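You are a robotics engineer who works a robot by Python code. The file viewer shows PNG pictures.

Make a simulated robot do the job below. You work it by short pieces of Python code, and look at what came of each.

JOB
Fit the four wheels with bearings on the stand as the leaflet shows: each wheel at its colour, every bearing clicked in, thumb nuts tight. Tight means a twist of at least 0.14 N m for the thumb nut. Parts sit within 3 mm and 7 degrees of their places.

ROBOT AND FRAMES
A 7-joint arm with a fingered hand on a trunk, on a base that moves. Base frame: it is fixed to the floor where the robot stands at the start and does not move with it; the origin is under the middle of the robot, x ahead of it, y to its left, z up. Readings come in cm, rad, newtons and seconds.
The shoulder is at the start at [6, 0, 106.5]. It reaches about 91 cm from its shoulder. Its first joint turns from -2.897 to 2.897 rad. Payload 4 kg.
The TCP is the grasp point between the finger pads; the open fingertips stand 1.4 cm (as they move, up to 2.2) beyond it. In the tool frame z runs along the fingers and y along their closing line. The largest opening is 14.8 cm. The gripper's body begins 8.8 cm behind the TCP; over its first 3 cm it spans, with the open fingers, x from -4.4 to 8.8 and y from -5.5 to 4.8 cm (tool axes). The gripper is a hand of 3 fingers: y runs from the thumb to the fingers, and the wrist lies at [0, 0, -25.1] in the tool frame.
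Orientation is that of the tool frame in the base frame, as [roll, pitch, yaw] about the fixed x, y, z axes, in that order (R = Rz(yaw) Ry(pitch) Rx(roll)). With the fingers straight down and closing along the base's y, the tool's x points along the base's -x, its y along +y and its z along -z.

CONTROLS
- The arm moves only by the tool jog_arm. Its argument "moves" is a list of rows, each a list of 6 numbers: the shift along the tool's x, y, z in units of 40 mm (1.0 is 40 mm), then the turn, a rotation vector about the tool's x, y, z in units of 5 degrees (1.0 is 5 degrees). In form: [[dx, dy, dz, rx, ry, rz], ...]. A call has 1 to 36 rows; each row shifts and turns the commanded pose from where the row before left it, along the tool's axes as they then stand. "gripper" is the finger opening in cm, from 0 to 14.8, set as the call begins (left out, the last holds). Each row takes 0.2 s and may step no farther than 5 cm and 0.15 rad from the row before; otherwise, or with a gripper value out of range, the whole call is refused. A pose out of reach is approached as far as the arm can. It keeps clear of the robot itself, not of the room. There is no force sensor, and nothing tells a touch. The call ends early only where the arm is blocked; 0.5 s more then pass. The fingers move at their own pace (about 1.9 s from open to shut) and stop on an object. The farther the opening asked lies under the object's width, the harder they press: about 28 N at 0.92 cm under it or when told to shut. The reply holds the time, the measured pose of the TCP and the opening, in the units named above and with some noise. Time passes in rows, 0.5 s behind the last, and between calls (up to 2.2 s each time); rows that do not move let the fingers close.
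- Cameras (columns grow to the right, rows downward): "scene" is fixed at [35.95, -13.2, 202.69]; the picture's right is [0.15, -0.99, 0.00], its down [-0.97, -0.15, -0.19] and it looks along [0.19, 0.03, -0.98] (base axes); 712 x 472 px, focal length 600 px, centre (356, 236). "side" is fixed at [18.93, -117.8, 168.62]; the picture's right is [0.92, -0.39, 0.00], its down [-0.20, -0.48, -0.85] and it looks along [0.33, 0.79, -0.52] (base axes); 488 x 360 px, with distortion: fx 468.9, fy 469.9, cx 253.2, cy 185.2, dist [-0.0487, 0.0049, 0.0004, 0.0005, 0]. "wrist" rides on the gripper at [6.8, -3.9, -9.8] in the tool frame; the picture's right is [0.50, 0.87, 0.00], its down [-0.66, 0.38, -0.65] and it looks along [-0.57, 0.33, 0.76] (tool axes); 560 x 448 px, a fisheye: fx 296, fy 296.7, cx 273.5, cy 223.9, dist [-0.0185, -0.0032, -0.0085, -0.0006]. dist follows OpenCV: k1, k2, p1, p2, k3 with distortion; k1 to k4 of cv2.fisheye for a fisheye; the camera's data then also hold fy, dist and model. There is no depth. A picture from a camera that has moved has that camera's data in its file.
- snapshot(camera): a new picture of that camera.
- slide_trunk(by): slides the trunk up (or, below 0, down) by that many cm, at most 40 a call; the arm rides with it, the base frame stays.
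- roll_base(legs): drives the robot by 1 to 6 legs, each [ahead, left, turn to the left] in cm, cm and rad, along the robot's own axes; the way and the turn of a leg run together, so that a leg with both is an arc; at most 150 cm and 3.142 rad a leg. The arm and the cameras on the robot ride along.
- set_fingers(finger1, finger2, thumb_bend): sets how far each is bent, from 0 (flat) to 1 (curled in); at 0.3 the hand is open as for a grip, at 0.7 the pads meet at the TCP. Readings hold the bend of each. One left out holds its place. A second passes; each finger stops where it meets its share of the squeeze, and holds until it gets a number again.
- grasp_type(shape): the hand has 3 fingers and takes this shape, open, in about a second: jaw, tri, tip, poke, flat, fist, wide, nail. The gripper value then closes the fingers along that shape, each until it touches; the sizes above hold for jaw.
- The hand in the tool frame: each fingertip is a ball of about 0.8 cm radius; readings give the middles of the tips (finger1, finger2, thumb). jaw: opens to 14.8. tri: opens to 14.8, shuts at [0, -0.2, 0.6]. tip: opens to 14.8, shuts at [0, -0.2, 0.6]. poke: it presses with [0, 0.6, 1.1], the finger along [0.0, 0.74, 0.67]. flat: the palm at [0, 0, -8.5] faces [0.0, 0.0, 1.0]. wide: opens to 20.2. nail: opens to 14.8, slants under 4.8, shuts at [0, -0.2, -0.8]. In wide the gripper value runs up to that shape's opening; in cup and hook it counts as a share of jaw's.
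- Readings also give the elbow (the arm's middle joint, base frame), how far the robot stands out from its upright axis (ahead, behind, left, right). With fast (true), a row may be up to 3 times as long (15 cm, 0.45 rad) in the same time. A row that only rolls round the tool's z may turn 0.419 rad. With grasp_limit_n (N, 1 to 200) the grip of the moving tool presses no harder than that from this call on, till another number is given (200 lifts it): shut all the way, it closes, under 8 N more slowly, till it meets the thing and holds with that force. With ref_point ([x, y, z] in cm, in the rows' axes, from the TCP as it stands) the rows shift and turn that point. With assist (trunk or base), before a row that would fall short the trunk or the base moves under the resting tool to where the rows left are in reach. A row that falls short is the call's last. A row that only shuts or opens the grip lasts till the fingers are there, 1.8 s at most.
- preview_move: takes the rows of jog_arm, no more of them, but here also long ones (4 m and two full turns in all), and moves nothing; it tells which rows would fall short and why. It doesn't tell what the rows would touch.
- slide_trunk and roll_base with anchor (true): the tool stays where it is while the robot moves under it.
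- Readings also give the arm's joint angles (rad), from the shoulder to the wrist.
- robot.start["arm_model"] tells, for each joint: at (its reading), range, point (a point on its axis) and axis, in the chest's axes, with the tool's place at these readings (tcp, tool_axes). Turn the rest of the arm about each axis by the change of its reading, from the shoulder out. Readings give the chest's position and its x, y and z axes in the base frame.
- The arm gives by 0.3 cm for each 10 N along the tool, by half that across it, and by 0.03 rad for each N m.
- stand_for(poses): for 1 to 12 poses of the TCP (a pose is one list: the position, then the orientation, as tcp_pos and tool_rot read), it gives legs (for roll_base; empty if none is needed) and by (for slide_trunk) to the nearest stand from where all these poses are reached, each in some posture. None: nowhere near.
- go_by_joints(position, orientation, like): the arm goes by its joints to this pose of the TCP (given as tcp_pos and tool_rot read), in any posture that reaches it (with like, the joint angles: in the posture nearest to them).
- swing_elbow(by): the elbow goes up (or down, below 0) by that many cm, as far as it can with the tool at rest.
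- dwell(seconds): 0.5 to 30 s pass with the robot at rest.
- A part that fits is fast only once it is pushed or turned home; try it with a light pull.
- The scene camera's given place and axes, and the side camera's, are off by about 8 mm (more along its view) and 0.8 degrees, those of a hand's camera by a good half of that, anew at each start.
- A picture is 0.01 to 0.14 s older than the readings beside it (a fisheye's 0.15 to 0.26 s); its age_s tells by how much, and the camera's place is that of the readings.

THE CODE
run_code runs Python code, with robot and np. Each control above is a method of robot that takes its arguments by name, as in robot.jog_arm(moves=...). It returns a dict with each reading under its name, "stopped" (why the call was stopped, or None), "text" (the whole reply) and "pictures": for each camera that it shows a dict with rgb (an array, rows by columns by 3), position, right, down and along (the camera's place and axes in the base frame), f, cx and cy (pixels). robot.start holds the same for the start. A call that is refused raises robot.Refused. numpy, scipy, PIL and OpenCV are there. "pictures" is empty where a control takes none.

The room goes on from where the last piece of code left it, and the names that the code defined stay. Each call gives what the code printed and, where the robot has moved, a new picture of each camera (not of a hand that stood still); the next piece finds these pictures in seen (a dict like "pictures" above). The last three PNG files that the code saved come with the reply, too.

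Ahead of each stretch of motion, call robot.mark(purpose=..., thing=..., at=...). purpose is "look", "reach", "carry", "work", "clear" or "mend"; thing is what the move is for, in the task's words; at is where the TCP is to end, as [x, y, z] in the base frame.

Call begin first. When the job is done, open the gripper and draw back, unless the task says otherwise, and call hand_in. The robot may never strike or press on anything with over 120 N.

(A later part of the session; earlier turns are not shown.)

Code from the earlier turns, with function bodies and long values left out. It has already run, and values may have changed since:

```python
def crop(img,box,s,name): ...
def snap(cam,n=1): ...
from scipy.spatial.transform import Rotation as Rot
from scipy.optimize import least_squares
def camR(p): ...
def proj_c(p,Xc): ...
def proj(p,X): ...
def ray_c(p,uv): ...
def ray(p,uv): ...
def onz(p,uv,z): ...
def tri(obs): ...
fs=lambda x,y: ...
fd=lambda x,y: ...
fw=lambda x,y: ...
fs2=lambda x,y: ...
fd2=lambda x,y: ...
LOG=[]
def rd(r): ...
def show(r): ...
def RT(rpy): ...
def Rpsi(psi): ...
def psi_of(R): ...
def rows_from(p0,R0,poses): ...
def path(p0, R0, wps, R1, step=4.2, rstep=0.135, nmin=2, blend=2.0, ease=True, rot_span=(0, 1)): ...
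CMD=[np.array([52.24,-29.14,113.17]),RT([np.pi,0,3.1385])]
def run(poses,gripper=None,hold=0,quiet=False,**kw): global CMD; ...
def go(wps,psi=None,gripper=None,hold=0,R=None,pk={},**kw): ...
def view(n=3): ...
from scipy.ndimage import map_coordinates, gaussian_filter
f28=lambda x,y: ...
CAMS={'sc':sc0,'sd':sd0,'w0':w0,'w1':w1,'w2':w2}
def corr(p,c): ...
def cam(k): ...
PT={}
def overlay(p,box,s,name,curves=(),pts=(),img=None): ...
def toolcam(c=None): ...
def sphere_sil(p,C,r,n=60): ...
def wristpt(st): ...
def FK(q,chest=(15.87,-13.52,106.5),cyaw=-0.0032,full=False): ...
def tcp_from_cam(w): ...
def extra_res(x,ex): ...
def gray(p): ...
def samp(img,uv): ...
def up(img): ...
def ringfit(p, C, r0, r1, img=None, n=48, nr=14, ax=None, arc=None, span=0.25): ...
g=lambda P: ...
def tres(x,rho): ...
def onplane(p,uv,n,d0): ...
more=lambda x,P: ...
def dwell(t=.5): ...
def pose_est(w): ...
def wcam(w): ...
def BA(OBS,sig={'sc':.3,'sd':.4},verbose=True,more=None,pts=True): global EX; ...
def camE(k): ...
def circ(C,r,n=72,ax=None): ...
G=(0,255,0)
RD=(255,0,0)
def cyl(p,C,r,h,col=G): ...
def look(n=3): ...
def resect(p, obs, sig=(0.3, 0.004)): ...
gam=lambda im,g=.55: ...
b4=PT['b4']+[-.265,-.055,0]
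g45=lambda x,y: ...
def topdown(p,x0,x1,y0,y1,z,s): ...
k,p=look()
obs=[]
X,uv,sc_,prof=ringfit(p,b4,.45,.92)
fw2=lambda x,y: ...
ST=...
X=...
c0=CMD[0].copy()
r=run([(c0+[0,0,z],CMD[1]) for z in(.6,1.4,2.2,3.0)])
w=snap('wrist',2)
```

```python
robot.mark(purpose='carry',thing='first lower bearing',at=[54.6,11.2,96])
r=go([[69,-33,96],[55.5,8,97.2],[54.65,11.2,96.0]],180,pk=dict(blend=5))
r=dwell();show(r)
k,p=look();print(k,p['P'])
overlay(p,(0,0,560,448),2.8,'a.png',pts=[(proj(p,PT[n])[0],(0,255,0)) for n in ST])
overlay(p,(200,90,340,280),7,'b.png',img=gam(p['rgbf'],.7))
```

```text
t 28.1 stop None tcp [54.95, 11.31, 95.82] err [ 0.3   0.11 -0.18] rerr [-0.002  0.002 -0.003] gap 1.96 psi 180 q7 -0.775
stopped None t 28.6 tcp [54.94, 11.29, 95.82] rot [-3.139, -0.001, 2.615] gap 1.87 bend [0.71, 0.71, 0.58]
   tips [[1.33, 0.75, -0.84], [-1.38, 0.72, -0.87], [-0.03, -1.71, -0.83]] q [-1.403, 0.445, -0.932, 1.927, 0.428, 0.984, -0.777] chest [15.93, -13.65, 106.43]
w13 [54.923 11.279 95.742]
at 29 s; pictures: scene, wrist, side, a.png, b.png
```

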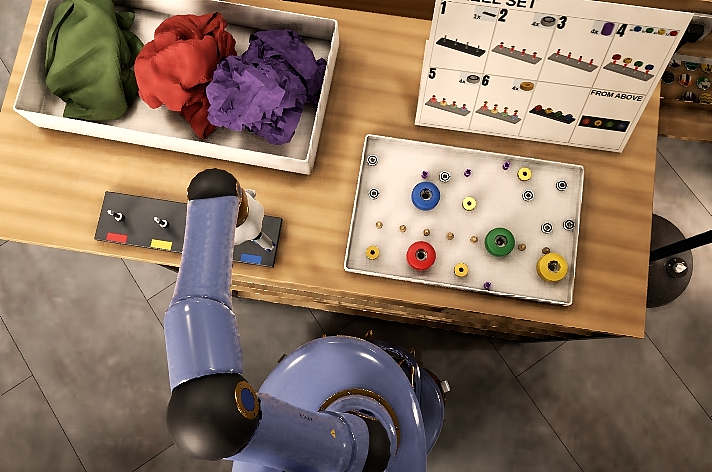

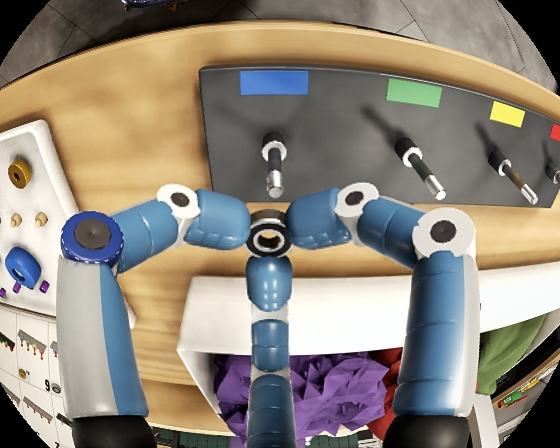

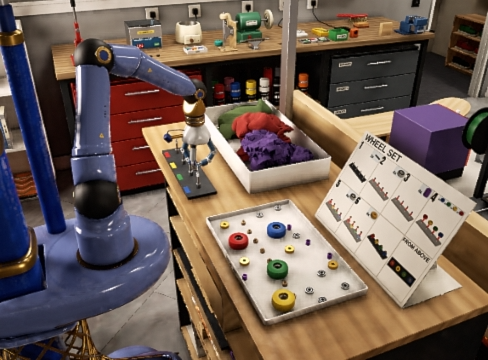

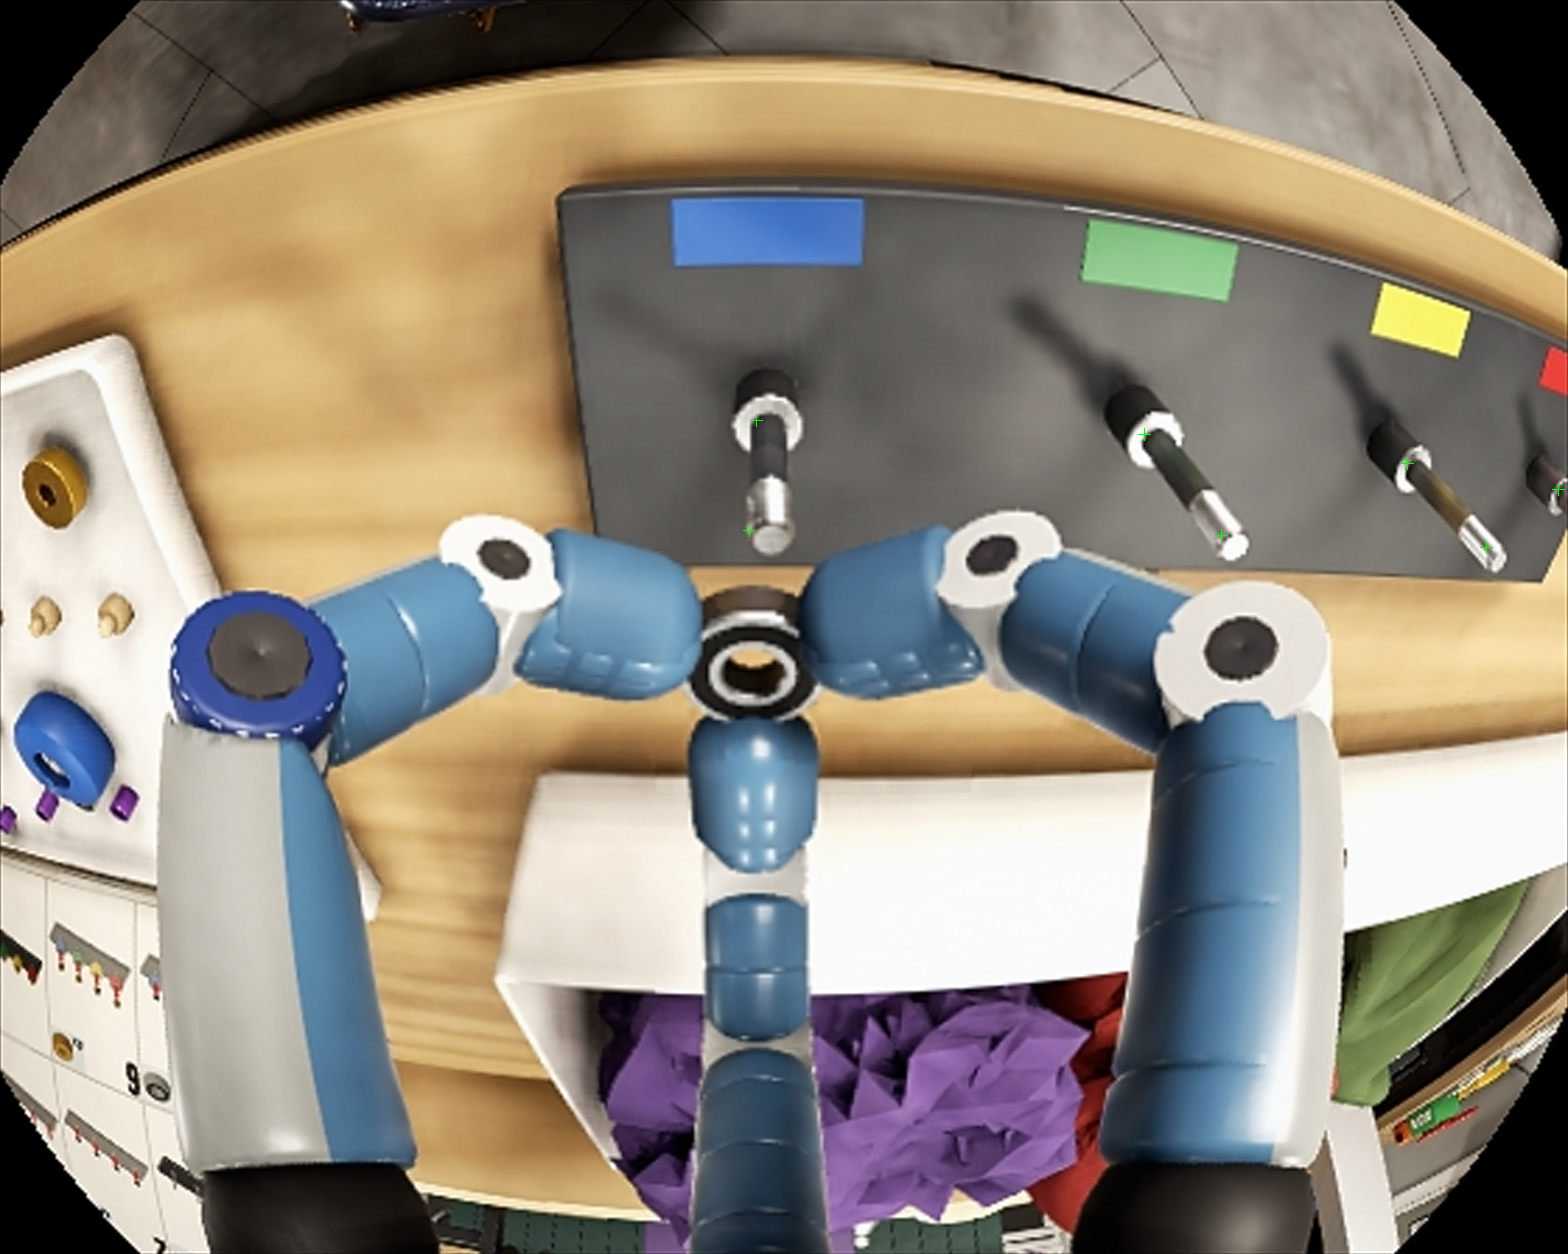

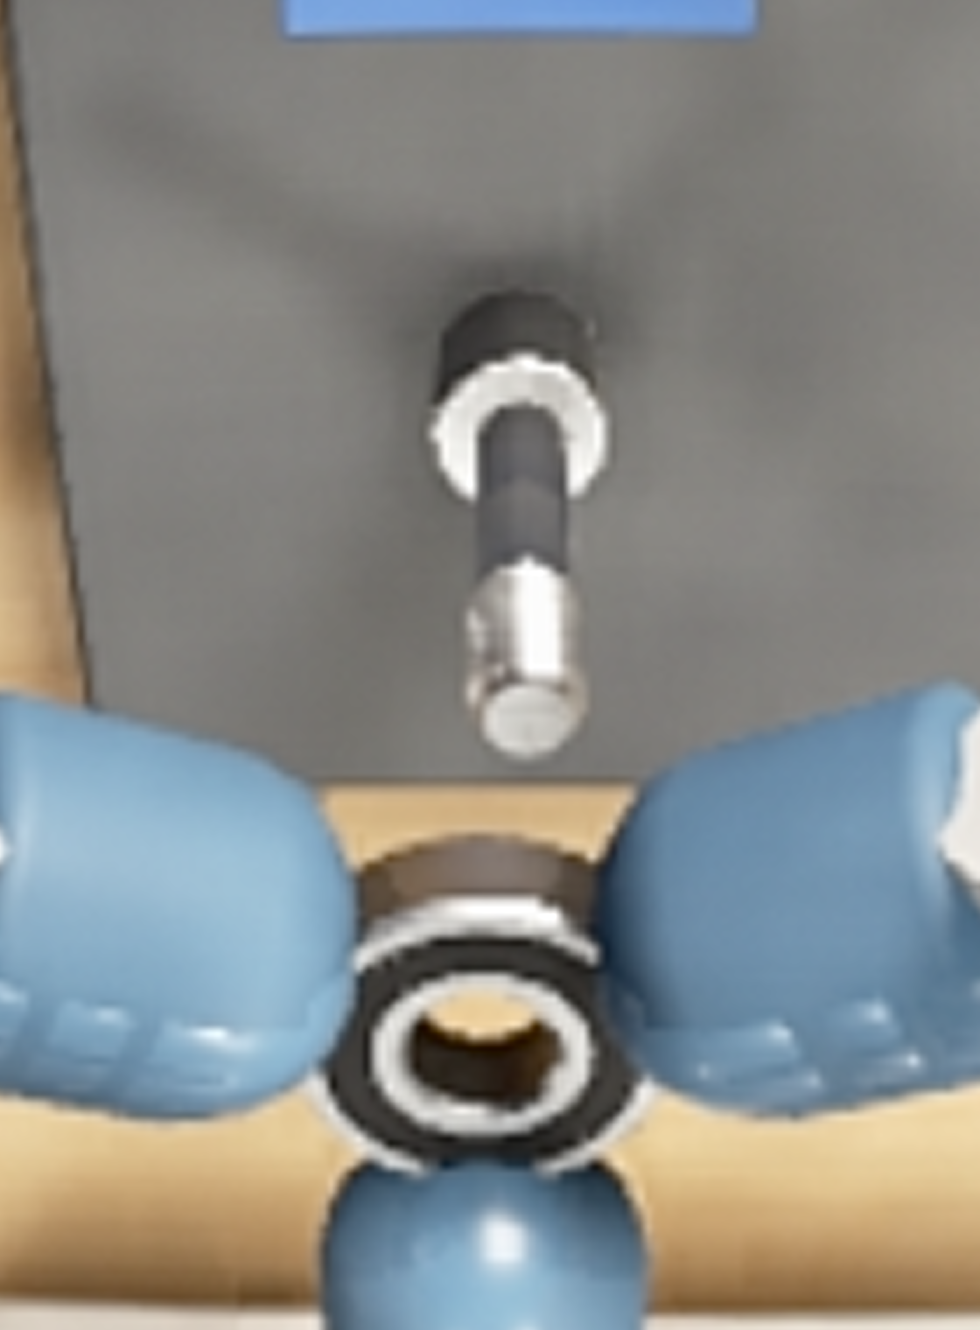

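```python
def edges(img,uv,nrm,pol,L=2.5,thr=6):
    s=np.arange(-L,L+.01,.25);tan=np.c_[-nrm[:,1],nrm[:,0]]
    def prof(im): return np.mean([map_coordinates(im,[(uv[:,1]+o*tan[:,1])[:,None]+s*nrm[:,1:2],(uv[:,0]+o*tan[:,0])[:,None]+s*nrm[:,0:1]],order=3,mode='nearest',prefilter=False) for o in(-.5,0,.5)],0)
    if img.ndim==3: g=np.sqrt(sum(np.gradient(prof(img[...,c]),.25,axis=1)**2 for c in range(3))/3)
    else:
        g=np.gradient(prof(img),.25,axis=1);g=g*pol[:,None]+np.abs(g)*(pol==0)[:,None]
    i=g.argmax(1);ok=(i>0)&(i<len(s)-1);i=np.clip(i,1,len(s)-2);j=np.arange(len(uv))
    a,b,c=g[j,i-1],g[j,i],g[j,i+1];d=s[i]+.25*np.clip(.5*(a-c)/np.minimum(a-2*b+c,-1e-6),-1,1)
    return d,b,ok&(b>thr)
def arcpts(C,r,a0=0,a1=360,n=48,ax=None):
    t=np.radians(np.linspace(a0,a1,n,endpoint=(a1-a0)<360));e1,e2=(np.array([1.,0,0]),np.array([0,1.,0])) if ax is None else ax
    N=np.outer(np.cos(t),e1)+np.outer(np.sin(t),e2);T=np.outer(-np.sin(t),e1)+np.outer(np.cos(t),e2)
    return np.array(C)+r*N,N,T
def linepts(A,B,N,n=12):
    A,B=np.array(A,float),np.array(B,float);X=A+np.linspace(0,1,n)[:,None]*(B-A)
    return X,np.tile(N,(n,1)).astype(float),np.tile((B-A)/np.linalg.norm(B-A),(n,1))
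def edgefit(p,model,x0,prior=None,img=None,Ls=(3,2,1.5),thr=6,mask=None,sig=.25):
    # model(x) -> list of ((X,N,T),polarity); polarity +1: brighter outward
    img=gray(p) if img is None else img;x=np.array(x0,float)
    for L in Ls:
        m=model(x);X=np.vstack([a[0][0] for a in m]);N=np.vstack([a[0][1] for a in m]);T=np.vstack([a[0][2] for a in m]);pol=np.concatenate([np.full(len(a[0][0]),a[1]) for a in m])
        uv=proj(p,X);t=proj(p,X+.01*T)-uv;t/=np.linalg.norm(t,axis=1)[:,None];nrm=np.c_[t[:,1],-t[:,0]]
        nrm*=np.sign(((proj(p,X+.01*N)-uv)*nrm).sum(1))[:,None]
        d,g,ok=edges(img,uv,nrm,pol,L,thr);ok&=(uv[:,0]>2)&(uv[:,0]<img.shape[1]-3)&(uv[:,1]>2)&(uv[:,1]<img.shape[0]-3)
        if mask is not None: ok&=samp(mask.astype(np.float32),uv)>.5
        E=uv+d[:,None]*nrm
        def f(x):
            U=proj(p,np.vstack([a[0][0] for a in model(x)]));r=(((U-E)*nrm).sum(1)/sig)[ok]
            return r if prior is None else np.r_[r,prior(x)]
        s=least_squares(f,x,loss='cauchy',f_scale=1.5);x=s.x
    r=s.fun[:ok.sum()]*sig
    return x,dict(E=E[ok],rms=1.48*np.median(np.abs(r)) if len(r) else 9,n=int(ok.sum()),N=len(ok),sd=np.sqrt(np.diag(np.linalg.pinv(s.jac.T@s.jac)))*1.5,res=r)
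# ring radii from bearings lying on the floor
def ringmodel(C,ri,ro,ax=None): return [(arcpts(C,ri,n=40,ax=ax),-1),(arcpts(C,ro,n=56,ax=ax),1)]
for kk,n in(('w4','b4'),('w4','b7'),('w5','b7'),('w6','b4'),('w6','b7'),('w3','b3'),('w2','b3')):
    q=camE(kk);z=87.433
    x,inf=edgefit(q,lambda x:ringmodel([x[0],x[1],z],x[2],x[3]),[*ringfit(q,PT[n],.45,1.05,span=.4)[0][:2],.61,.91]);print(kk,n,x,inf['rms'].round(2),inf['n'])
```

```text
w4 b4 [ 70.42  -36.501   0.617   0.919] 0.19 94
w4 b7 [ 65.562 -44.858   0.618   0.921] 0.07 96
w5 b7 [ 65.439 -44.555   0.595   0.889] 0.07 96
w6 b4 [ 70.425 -36.48    0.613   0.917] 0.16 94
w6 b7 [ 65.577 -44.836   0.618   0.921] 0.07 96
w3 b3 [ 72.861 -23.872   0.616   0.913] 0.14 93
w2 b3 [ 72.872 -23.856   0.62    0.908] 0.17 96
at 29 s; pictures: none, as the robot has not moved
```

```python
from scipy.ndimage import binary_dilation
def notfinger(p,it=2):
    a=p['rgbf'];m=(a[...,2]-a[...,0]>22)&(a[...,2]>35);return ~binary_dilation(m,iterations=it)
def axes(tx,ty):
    R=Rot.from_rotvec([tx,ty,0]).as_matrix();return (R[:,0],R[:,1]),R[:,2]
def tview(p):
    q=toolcam();q['rgb']=p['rgb'];q['rgbf']=p['rgbf'];return q
def held_bearing(p,z0=-.85,show_=None):
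    q=tview(p);m=notfinger(p)
    X=ringfit(q,np.array([0,0,z0]),.4,.8,span=.3)[0]
    def model(x):
        ax,n=axes(x[3],x[4]);return ringmodel(x[:3],.617,.918,ax)
    x,inf=edgefit(q,model,[*X,0,0],prior=lambda x:np.r_[(x[2]-z0)/.3,x[3]/.1,x[4]/.1],mask=m)
    print('held',x,'sd',inf['sd'].round(3),'rms %.2f'%inf['rms'],inf['n'])
    if show_:
        ax,n=axes(x[3],x[4])
        overlay(q,(235,200,305,270),12,show_,img=gam(p['rgbf'],.7),curves=[(proj(q,circ(x[:3],r_,ax=ax)),G) for r_ in(.617,.918,1.1,.43)]+[(proj(q,circ(x[:3]+.7*n,r_,ax=ax)),RD) for r_ in(.43,1.1)])
    return x
hb=held_bearing(p,show_='a.png')
hb0=held_bearing(CAMS['w12'])
overlay(p,(380,120,560,215),8.5,'b.png',img=gam(p['rgbf'],.8))
overlay(p,(235,60,320,205),10,'c.png',img=gam(p['rgbf'],.8))
```

```text
held [ 0.033 -0.089 -0.913 -0.003 -0.013] sd [0.045 0.025 0.053 0.01  0.011] rms 0.15 69
held [ 0.063  0.009 -0.976 -0.002  0.011] sd [0.034 0.02  0.041 0.008 0.009] rms 0.15 87
at 29 s; pictures: a.png, b.png, c.png
```

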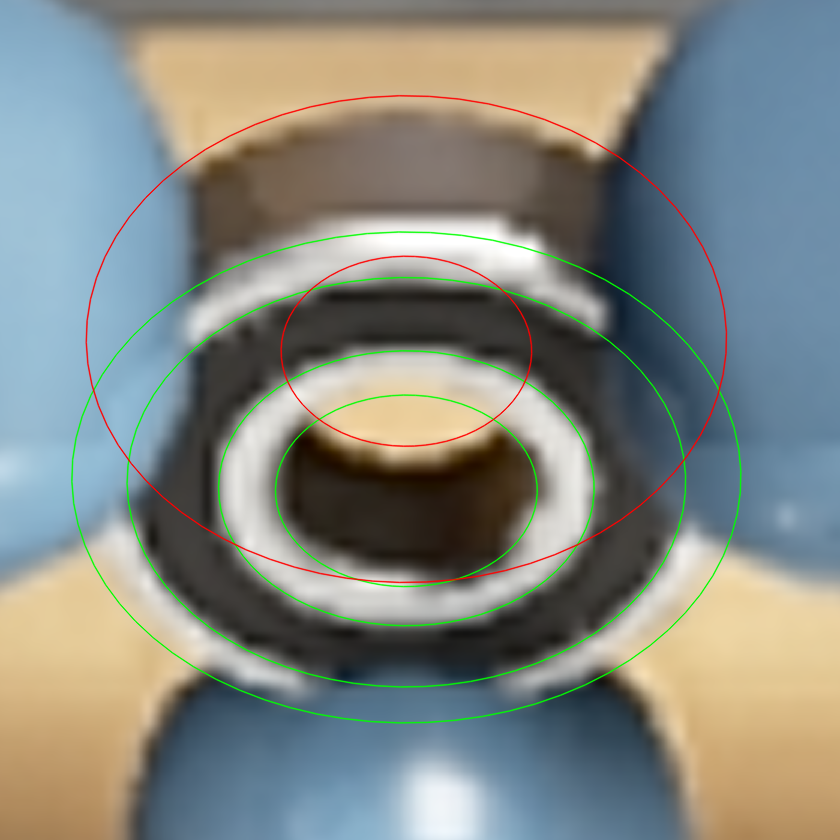

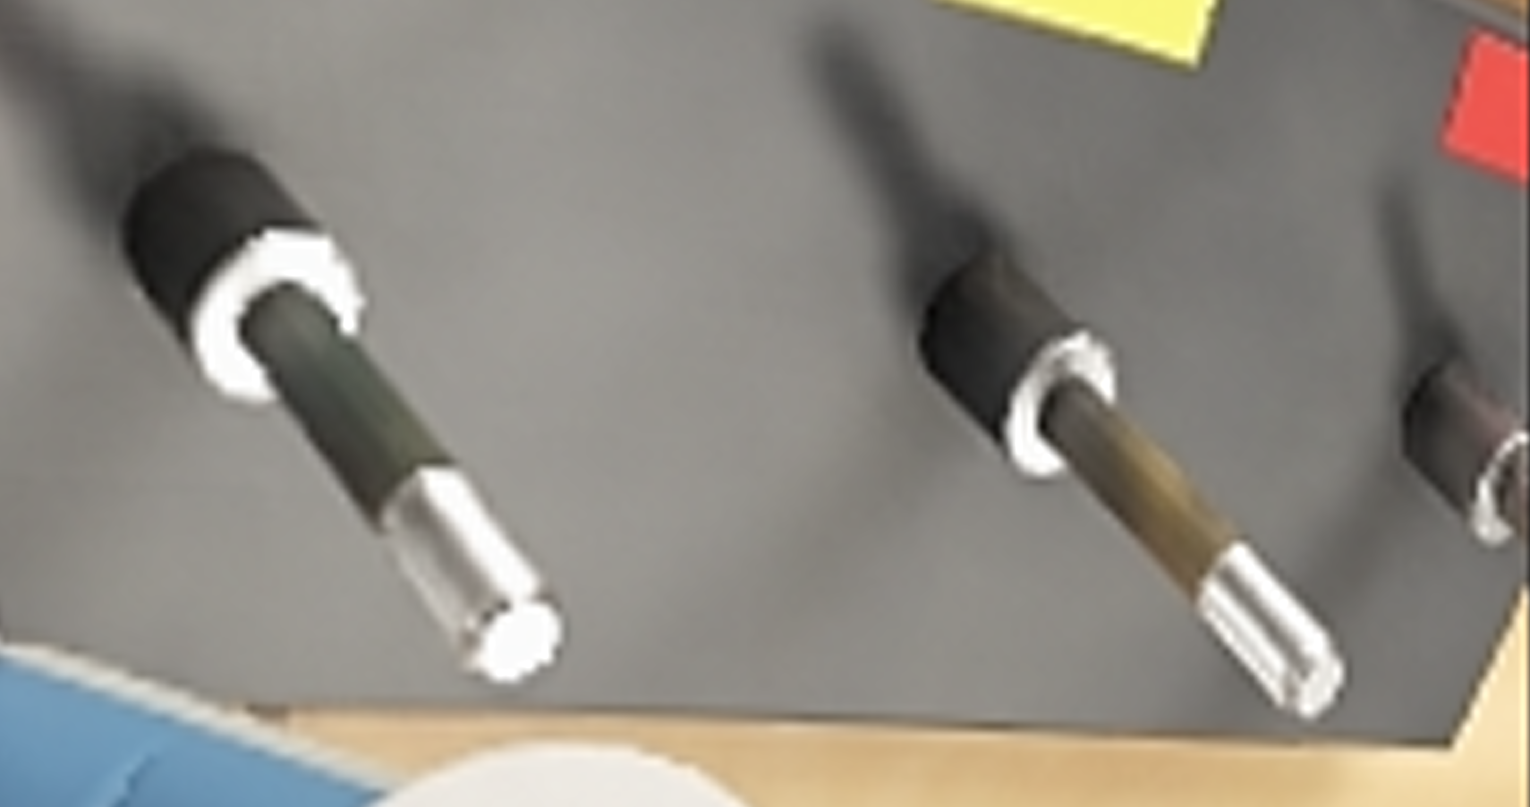

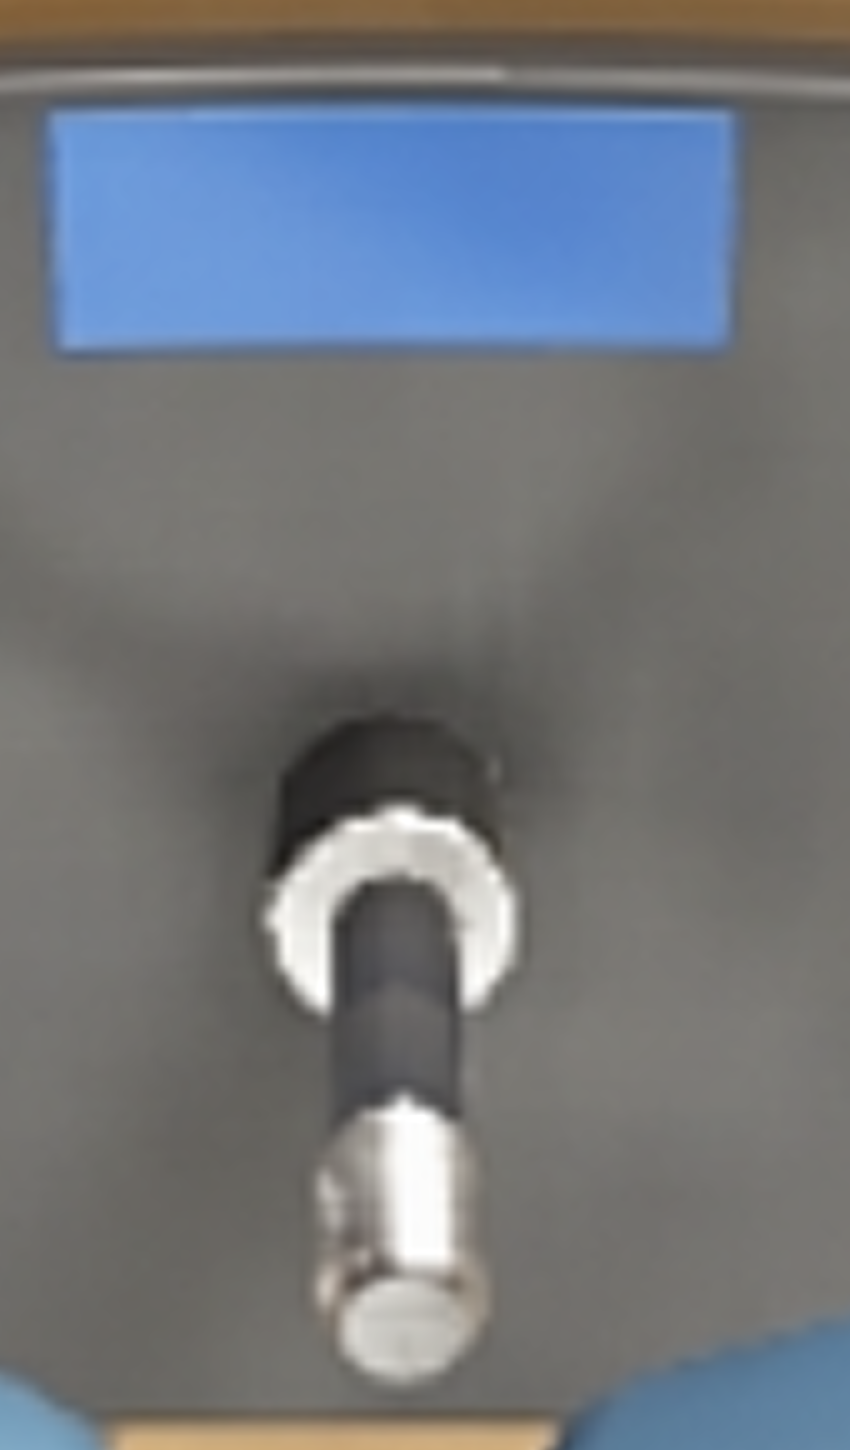

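```python
# stand model: g = x0,y0,yaw,d,zp,zk,zt,tag near,tag far,tag half width
SG=np.array([54.62,11.4,0.,8.92,87.6,89.16,93.5,-4.8,-3.3,1.8])
def stud(g,i,z=None):
    return np.array([g[0]-np.sin(g[2])*g[3]*i,g[1]+np.cos(g[2])*g[3]*i,g[5] if z is None else z])
def tagedges(g,i,n=8):
    e=np.array([np.cos(g[2]),np.sin(g[2]),0]);f=np.array([-e[1],e[0],0]);C=stud(g,i,g[4]);m=.15
    return [(linepts(C+g[7]*e-(g[9]-m)*f,C+g[7]*e+(g[9]-m)*f,-e,2*n),-1),(linepts(C+g[8]*e-(g[9]-m)*f,C+g[8]*e+(g[9]-m)*f,e,2*n),-1),
            (linepts(C+(g[7]+m)*e-g[9]*f,C+(g[8]-m)*e-g[9]*f,-f,n),-1),(linepts(C+(g[7]+m)*e+g[9]*f,C+(g[8]-m)*e+g[9]*f,f,n),-1)]
def sat(p):
    a=p['rgbf'];return a.max(2)-a.min(2)
def away(p,C): v=np.array(C)[:2]-p['position'][:2];return np.degrees(np.arctan2(v[1],v[0]))
cb=[(235+x/10-.5,60+y/10-.5) for x,y in[(47,108),(740,108),(733,350),(55,355)]]
print(onz(p,cb,87.6))
q=cam('sc');ims=[]
xs,inf=edgefit(q,lambda x:sum([tagedges(np.r_[x[:4],SG[4:7],x[4:]],i,3) for i in range(4)],[]),np.r_[54.62,11.26,SG[2:4],SG[7:]],prior=lambda x:[(x[0]-54.62)/.01],img=sat(q),Ls=(3,2,2));print('scene',xs,inf['sd'],inf['rms'],inf['n'])
xw,inf=edgefit(p,lambda x:sum([tagedges(np.r_[x[:4],SG[4:7],x[4:]],i) for i in range(4)],[]),np.r_[54.62,11.4,SG[2:4],SG[7:]],prior=lambda x:[(x[0]-54.62)/.01],img=sat(p),Ls=(8,5,3,2));print('wrist',xw,inf['sd'],inf['rms'],inf['n'])
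K=[];T=[]
for i,(uk,ut) in enumerate([((235+394/10-.5,60+920/10-.5),(235+405/10-.5,60+1330/10-.5)),((380+277/8.5-.5,120+313/8.5-.5),(380+518/8.5-.5,120+640/8.5-.5)),((380+1060/8.5-.5,120+403/8.5-.5),(380+1317/8.5-.5,120+686/8.5-.5))]):
    C=onz(p,uk,89.16)[0];a=away(p,C)
    x,inf=edgefit(p,lambda x:[(arcpts([x[0],x[1],89.16],x[2],a+45,a+315,40),-1)],[C[0],C[1],.75]);K.append(np.r_[x[:2],89.16]);print('collar',i,x,inf['rms'].round(2))
    T.append(onz(p,ut,93.5)[0]);print('tip',T[-1])
K=np.array(K);T=np.array(T);print(np.diff(K,axis=0),np.diff(T,axis=0),p['position'])
```

```text
[[50.033  9.53  87.6  ]
 [50.055 13.548 87.6  ]
 [51.59  13.563 87.6  ]
 [51.597  9.507 87.6  ]]
scene [54.62  11.174 -0.002  8.925 -4.645 -3.21   2.003] [0.015 0.031 0.001 0.016 0.028 0.028 0.019] 0.18005044370215748 72
wrist [54.62  11.513 -0.004  9.003 -4.554 -3.029  2.014] [0.015 0.006 0.    0.006 0.016 0.016 0.005] 0.15315726357323364 162
collar 0 [54.759 11.51   0.723] 0.3
tip [54.736 11.519 93.5  ]
collar 1 [54.797 20.494  0.718] 0.26
tip [54.738 20.417 93.5  ]
collar 2 [54.818 29.458  0.723] 0.27
tip [54.766 29.279 93.5  ]
[[0.038 8.984 0.   ]
 [0.021 8.963 0.   ]] [[0.002 8.898 0.   ]
 [0.028 8.862 0.   ]] [ 46.785  11.388 105.086]
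at 29 s; pictures: none, as the robot has not moved
```

```python
def standmodel(p,g,idx,tags=True,collar=True,tip=True,rk=.717,rt=.345):
    m=[]
    for i in idx:
        a=away(p,stud(g,i))
        if collar: m.append((arcpts(stud(g,i),rk,a+45,a+315,30),-1))
        if tip: m.append((arcpts(stud(g,i,g[6]),rt,a-80,a+80,14),-1))
    return m
SG=np.array([54.72,11.51,-.003,8.915,87.77,89.26,93.45,-4.55,-3.05,2.0])
def f(x): return np.r_[x[:3],8.915,SG[4],x[3:5],SG[7:]]
x,inf=edgefit(p,lambda x:standmodel(p,f(x),[0,1,2],rk=x[5],rt=x[6]),[54.72,11.51,-.003,89.26,93.45,.717,.34]);print(x,inf['sd'],inf['rms'],inf['n'])
SG=f(x)
xw,inf2=edgefit(p,lambda x:sum([tagedges(np.r_[SG[0],SG[1]+x[0],SG[2]+x[1],SG[3],x[2],SG[5:7],x[3:]],i) for i in range(4)],[]),np.r_[0,0,SG[4],-4.65,-3.15,2],img=sat(p),Ls=(5,3,2));print('tags',xw,inf2['rms'])
SG[4]=xw[2];SG[7:]=xw[3:];TAGDY=xw[0]
overlay(p,(235,120,470,210),6.5,'a.png',img=gam(p['rgbf'],.8),pts=[(e,G) for e in inf['E'][::2]],curves=sum([[(proj(p,circ(stud(SG,i,SG[6]),x[6])),RD),(proj(p,circ(stud(SG,i),x[5])),RD)] for i in range(2)],[]))
def resync(p=None):
    # keep the bookkeeping of the commanded orientation in step with the readings
    E=[Rot.from_matrix(RT(d['tool_rot'])@d['cmd'][1].T).as_rotvec() for d in LOG[-12:] if 'cmd' in d];return np.mean(E,0)
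print('mean rerr',resync())
ax,n=axes(hb[3],hb[4]);B=p['P']+p['R']@(hb[:3]+.62*n);print('bearing bottom',B,'axis',p['R']@n,'stud',stud(SG,0,SG[6]))
```

```text
[54.711 11.513 -0.003 89.262 93.493  0.718  0.308] [0.009 0.005 0.001 0.013 0.016 0.004 0.011] 0.23759235239413615 132
tags [-0.001 -0.    87.771 -4.677 -3.167  1.994] 0.15294313511719146
mean rerr [-0.003  0.001  0.   ]
bearing bottom [54.858 11.216 96.036] axis [ 0.011 -0.005 -1.   ] stud [54.711 11.513 93.493]
at 29 s; pictures: a.png
```

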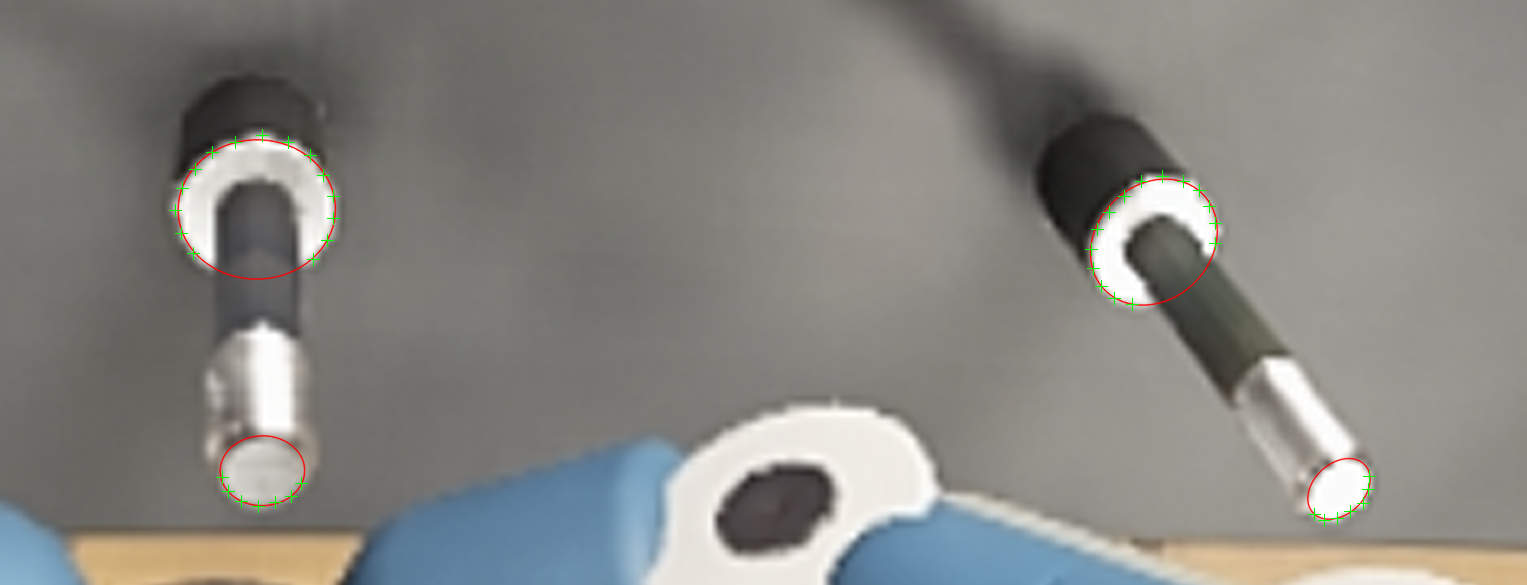

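```python
def moved(p,x):
    # view p with the tool shifted by x[:3] and turned by x[3:] about the TCP (base axes)
    q=dict(p);Rd=Rot.from_rotvec(x[3:]).as_matrix();q['position']=p['P']+x[:3]+Rd@(p['position']-p['P'])
    q['right'],q['down'],q['along']=(Rd@camR(p)).T;q['P']=p['P']+x[:3];q['R']=Rd@p['R'];return q
def posefit(p,models,sig=(.15,.003),Ls=(5,3,1.5)):
    # models: list of (list of edge sets, image, mask)
    x=np.zeros(6)
    for L in Ls:
        q=moved(p,x);XS=[];ES=[];NS=[]
        for m,img,mask in models:
            if not m: continue
            X=np.vstack([a[0][0] for a in m]);N=np.vstack([a[0][1] for a in m]);T=np.vstack([a[0][2] for a in m]);pol=np.concatenate([np.full(len(a[0][0]),a[1]) for a in m])
            uv=proj(q,X);t=proj(q,X+.01*T)-uv;t/=np.linalg.norm(t,axis=1)[:,None];nrm=np.c_[t[:,1],-t[:,0]];nrm*=np.sign(((proj(q,X+.01*N)-uv)*nrm).sum(1))[:,None]
            d,g,ok=edges(img,uv,nrm,pol,L,12);ok&=(uv[:,0]>4)&(uv[:,0]<555)&(uv[:,1]>4)&(uv[:,1]<443)&(np.hypot(uv[:,0]-273.5,uv[:,1]-223.9)<290)
            if mask is not None: ok&=samp(mask.astype(np.float32),uv)>.5
            XS.append(X[ok]);ES.append((uv+d[:,None]*nrm)[ok]);NS.append(nrm[ok])
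        X,E,Nn=np.vstack(XS),np.vstack(ES),np.vstack(NS)
        f=lambda x:np.r_[((proj(moved(p,x),X)-E)*Nn).sum(1)/.4,x[:3]/sig[0],x[3:]/sig[1]]
        s=least_squares(f,x,loss='cauchy',f_scale=1.5 if L>2 else 1.);x=s.x
    q=moved(p,x);q['fit']=dict(x=x,n=len(X),rms=1.48*np.median(np.abs(s.fun[:-6]))*.4,sd=np.sqrt(np.diag(np.linalg.pinv(s.jac.T@s.jac))),E=E);return q
def loc_stand(p,collars=(0,1,2,3),tips=(0,1,2,3),quiet=False):
    m1=sum([tagedges(SG,i) for i in range(4)],[])
    m2=standmodel(p,SG,collars,tip=False,rk=.718)+standmodel(p,SG,tips,collar=False,rt=.308)
    q=posefit(p,[(m1,sat(p),None),(m2,gray(p),notfinger(p))]);f=q['fit']
    if not quiet: print('pose fix',f['x'],'sd',f['sd'][:3],'n',f['n'],'rms %.2f'%f['rms'])
    return q
CMD[1]=Rot.from_rotvec([-.003,.001,0]).as_matrix()@CMD[1];CMD[0]=p['P'].copy()
robot.mark(purpose='carry',thing='first lower bearing',at=[54.78,11.58,93.5])
d=stud(SG,0,SG[6]+.3)-B;c0=CMD[0].copy()
r=run([(c0+d*[1,1,.55],Rpsi(180)),(c0+d,Rpsi(180))])
r=dwell();k,p=look();q=loc_stand(p)
hb=held_bearing(p)
ax,n=axes(hb[3],hb[4]);B=q['P']+q['R']@(hb[:3]+.62*n);print('P',q['P'],'off',B-stud(SG,0,SG[6]),'axis',q['R']@n)
overlay(p,(215,140,325,275),8,'a.png',img=gam(p['rgbf'],.7),curves=[(proj(q,circ(stud(SG,0,SG[6]),.31)),RD),(proj(q,circ(stud(SG,0),.718)),RD)])
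```

```text
t 29.5 stop None tcp [54.74, 11.52, 93.59] err [-0.036 -0.056  0.091] rerr [-0.002  0.002 -0.003] gap 1.87 psi 180 q7 -0.796
pose fix [0.044 0.044 0.057 0.001 0.002 0.001] sd [0.016 0.006 0.018] n 238 rms 0.23
held [ 0.028 -0.087 -0.899  0.004 -0.007] sd [0.048 0.026 0.056 0.01  0.012] rms 0.13 68
P [54.752 11.591 93.616] off [-0.023  0.013  0.402] axis [ 0.001 -0.007 -1.   ]
at 30 s; pictures: scene, wrist, side, a.png
```

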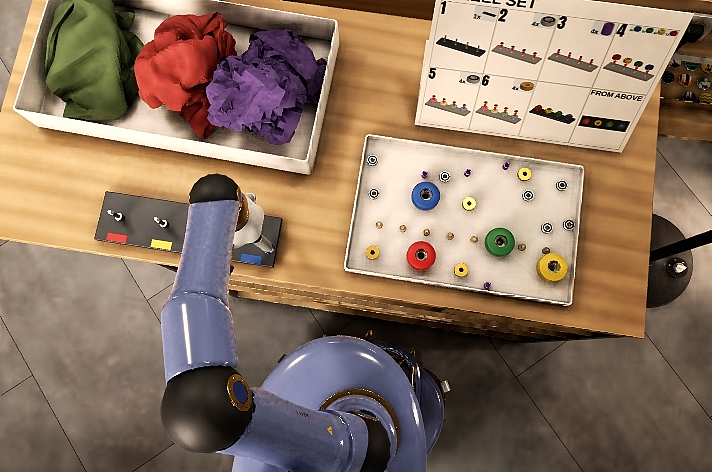

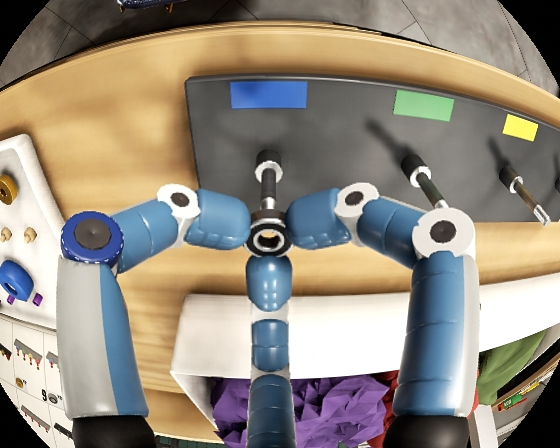

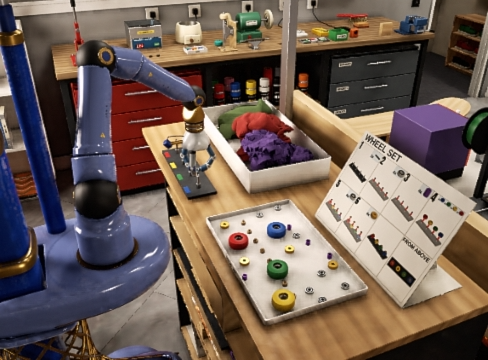

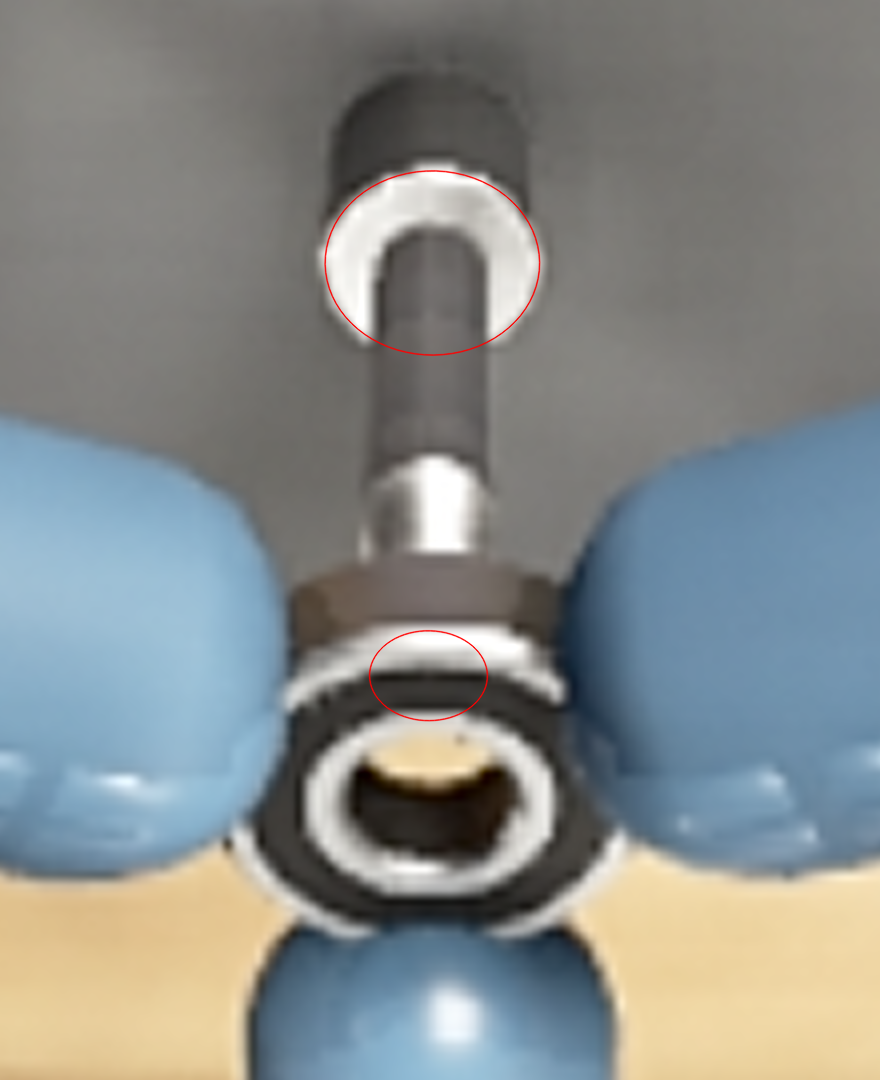

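```python
c0=CMD[0]+[.02,-.01,0]
r=run([(c0-[0,0,z],CMD[1]) for z in(.3,.6,.95,1.4)])
r=dwell();k,p=look();q=loc_stand(p,tips=(1,2,3))
hb=held_bearing(p)
ax,n=axes(hb[3],hb[4]);B=q['P']+q['R']@(hb[:3]+.62*n);print('P',q['P'],'off',B-stud(SG,0,SG[6]),'axis',q['R']@n)
overlay(p,(215,140,325,275),8,'a.png',img=gam(p['rgbf'],.7),curves=[(proj(q,circ(stud(SG,0,SG[6]),.31)),RD),(proj(q,circ(stud(SG,0),.718)),RD)])
```

```text
t 31.2 stop None tcp [54.79, 11.51, 92.63] err [-0.006 -0.056  0.531] rerr [-0.     0.001 -0.003] gap 1.9 psi 180 q7 -0.81
pose fix [-0.017  0.042  0.03   0.001  0.003 -0.   ] sd [0.016 0.005 0.018] n 234 rms 0.17
held [ 0.051 -0.172 -0.984 -0.259 -0.123] sd [0.055 0.033 0.066 0.019 0.017] rms 0.20 64
P [54.759 11.549 92.603] off [ 0.063  0.012 -0.5  ] axis [ 0.231  0.16  -0.96 ]
at 32 s; pictures: scene, wrist, side, a.png
```

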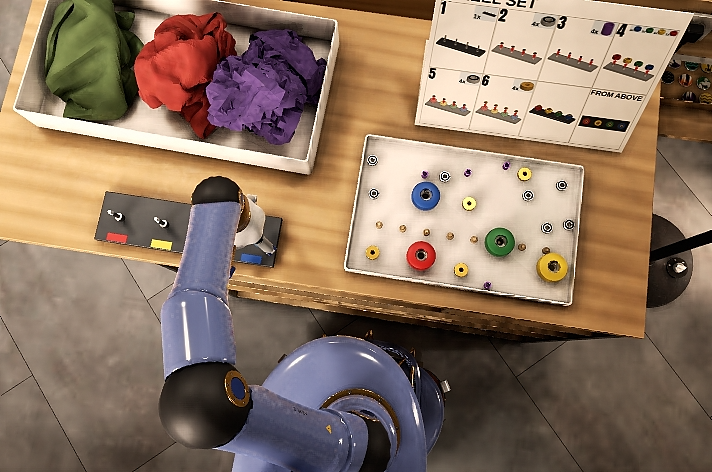

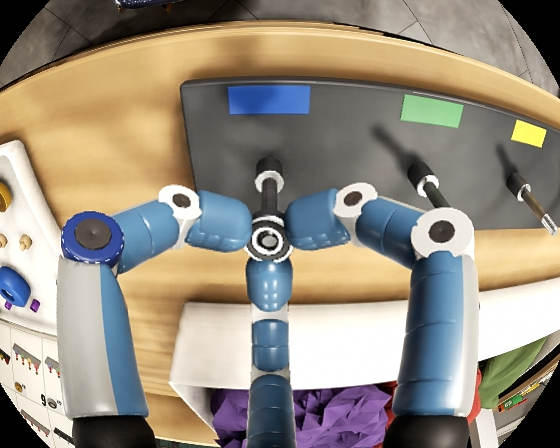

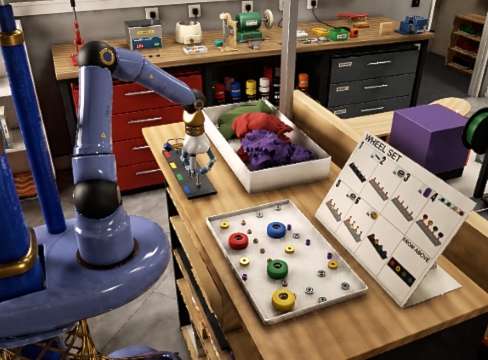

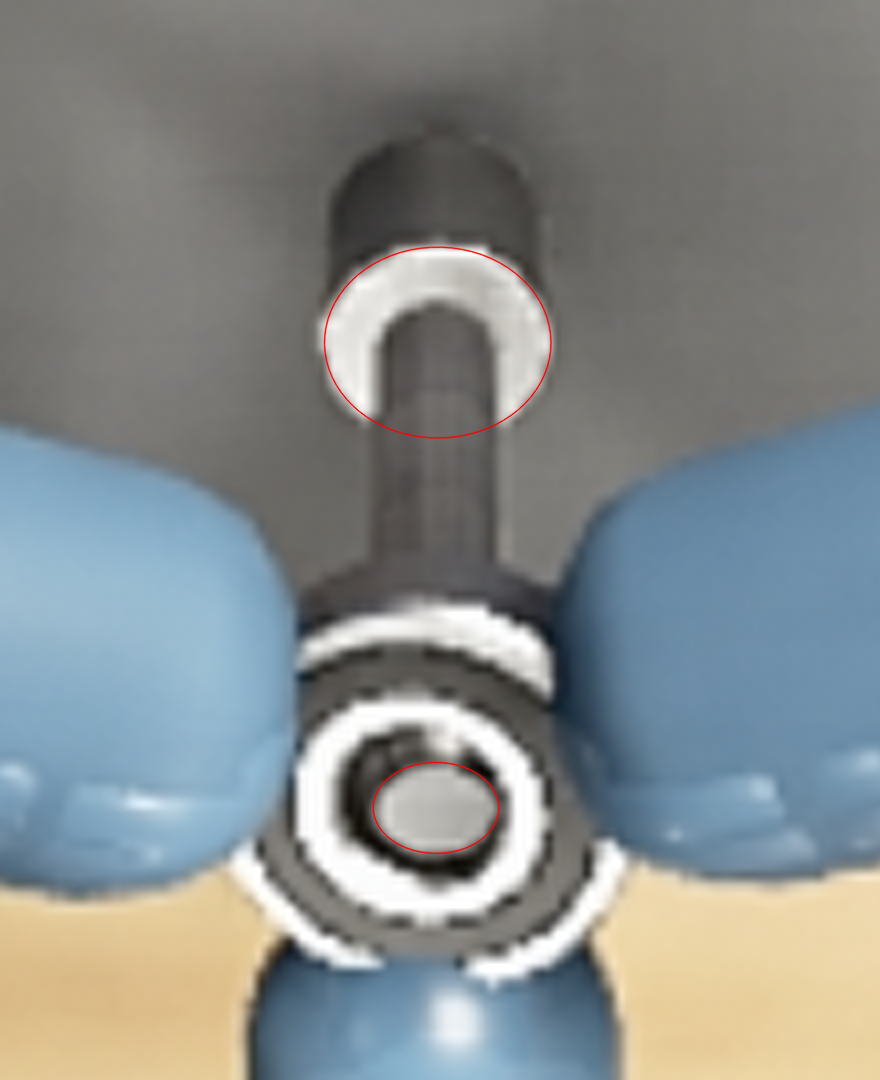

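```python
def status(i,tips=None,save='a.png',box=(215,140,325,275)):
    global p,q,hb,B,k
    k,p=look();q=loc_stand(p,tips=[j for j in range(4) if j!=i] if tips is None else tips)
    hb=held_bearing(p)
    ax,n=axes(hb[3],hb[4]);B=q['P']+q['R']@(hb[:3]+.62*n);print('P',q['P'],'P-CMD',q['P']-CMD[0],'bottom off',B-stud(SG,i,SG[6]),'top off',q['P']+q['R']@hb[:3]-stud(SG,i,SG[6]),'axis',q['R']@n)
    if save: overlay(p,box,8,save,img=gam(p['rgbf'],.7),curves=[(proj(q,circ(stud(SG,i,SG[6]),.31)),RD),(proj(q,circ(stud(SG,i),.718)),RD)])
robot.mark(purpose='mend',thing='first lower bearing',at=[54.84,11.63,92.6])
r=run([(CMD[0]+[.06,.08,.45],CMD[1])])
r=dwell();show(r);status(0)
```

```text
t 32.3 stop None tcp [54.81, 11.5, 92.73] err [-0.046 -0.146  0.181] rerr [-0.001  0.001  0.001] gap 1.82 psi 180 q7 -0.805
stopped None t 32.8 tcp [54.82, 11.49, 92.75] rot [-3.141, 0.0, 2.615] gap 1.73 bend [0.72, 0.71, 0.58]
   tips [[1.42, 0.69, -0.89], [-1.35, 0.76, -0.84], [0.09, -1.64, -0.94]] q [-1.363, 0.49, -0.876, 1.958, 0.475, 0.913, -0.805] chest [15.94, -13.65, 106.43]
pose fix [ 0.046  0.048  0.052 -0.     0.004  0.001] sd [0.017 0.006 0.018] n 234 rms 0.22
held [ 0.093 -0.189 -0.801 -0.207 -0.186] sd [0.053 0.031 0.065 0.018 0.019] rms 0.13 62
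P [54.789 11.571 92.821] P-CMD [-0.067 -0.074  0.272] bottom off [ 0.066 -0.005 -0.466] top off [-0.093 -0.058  0.131] axis [ 0.257  0.085 -0.963]
at 33 s; pictures: scene, wrist, side, a.png
```

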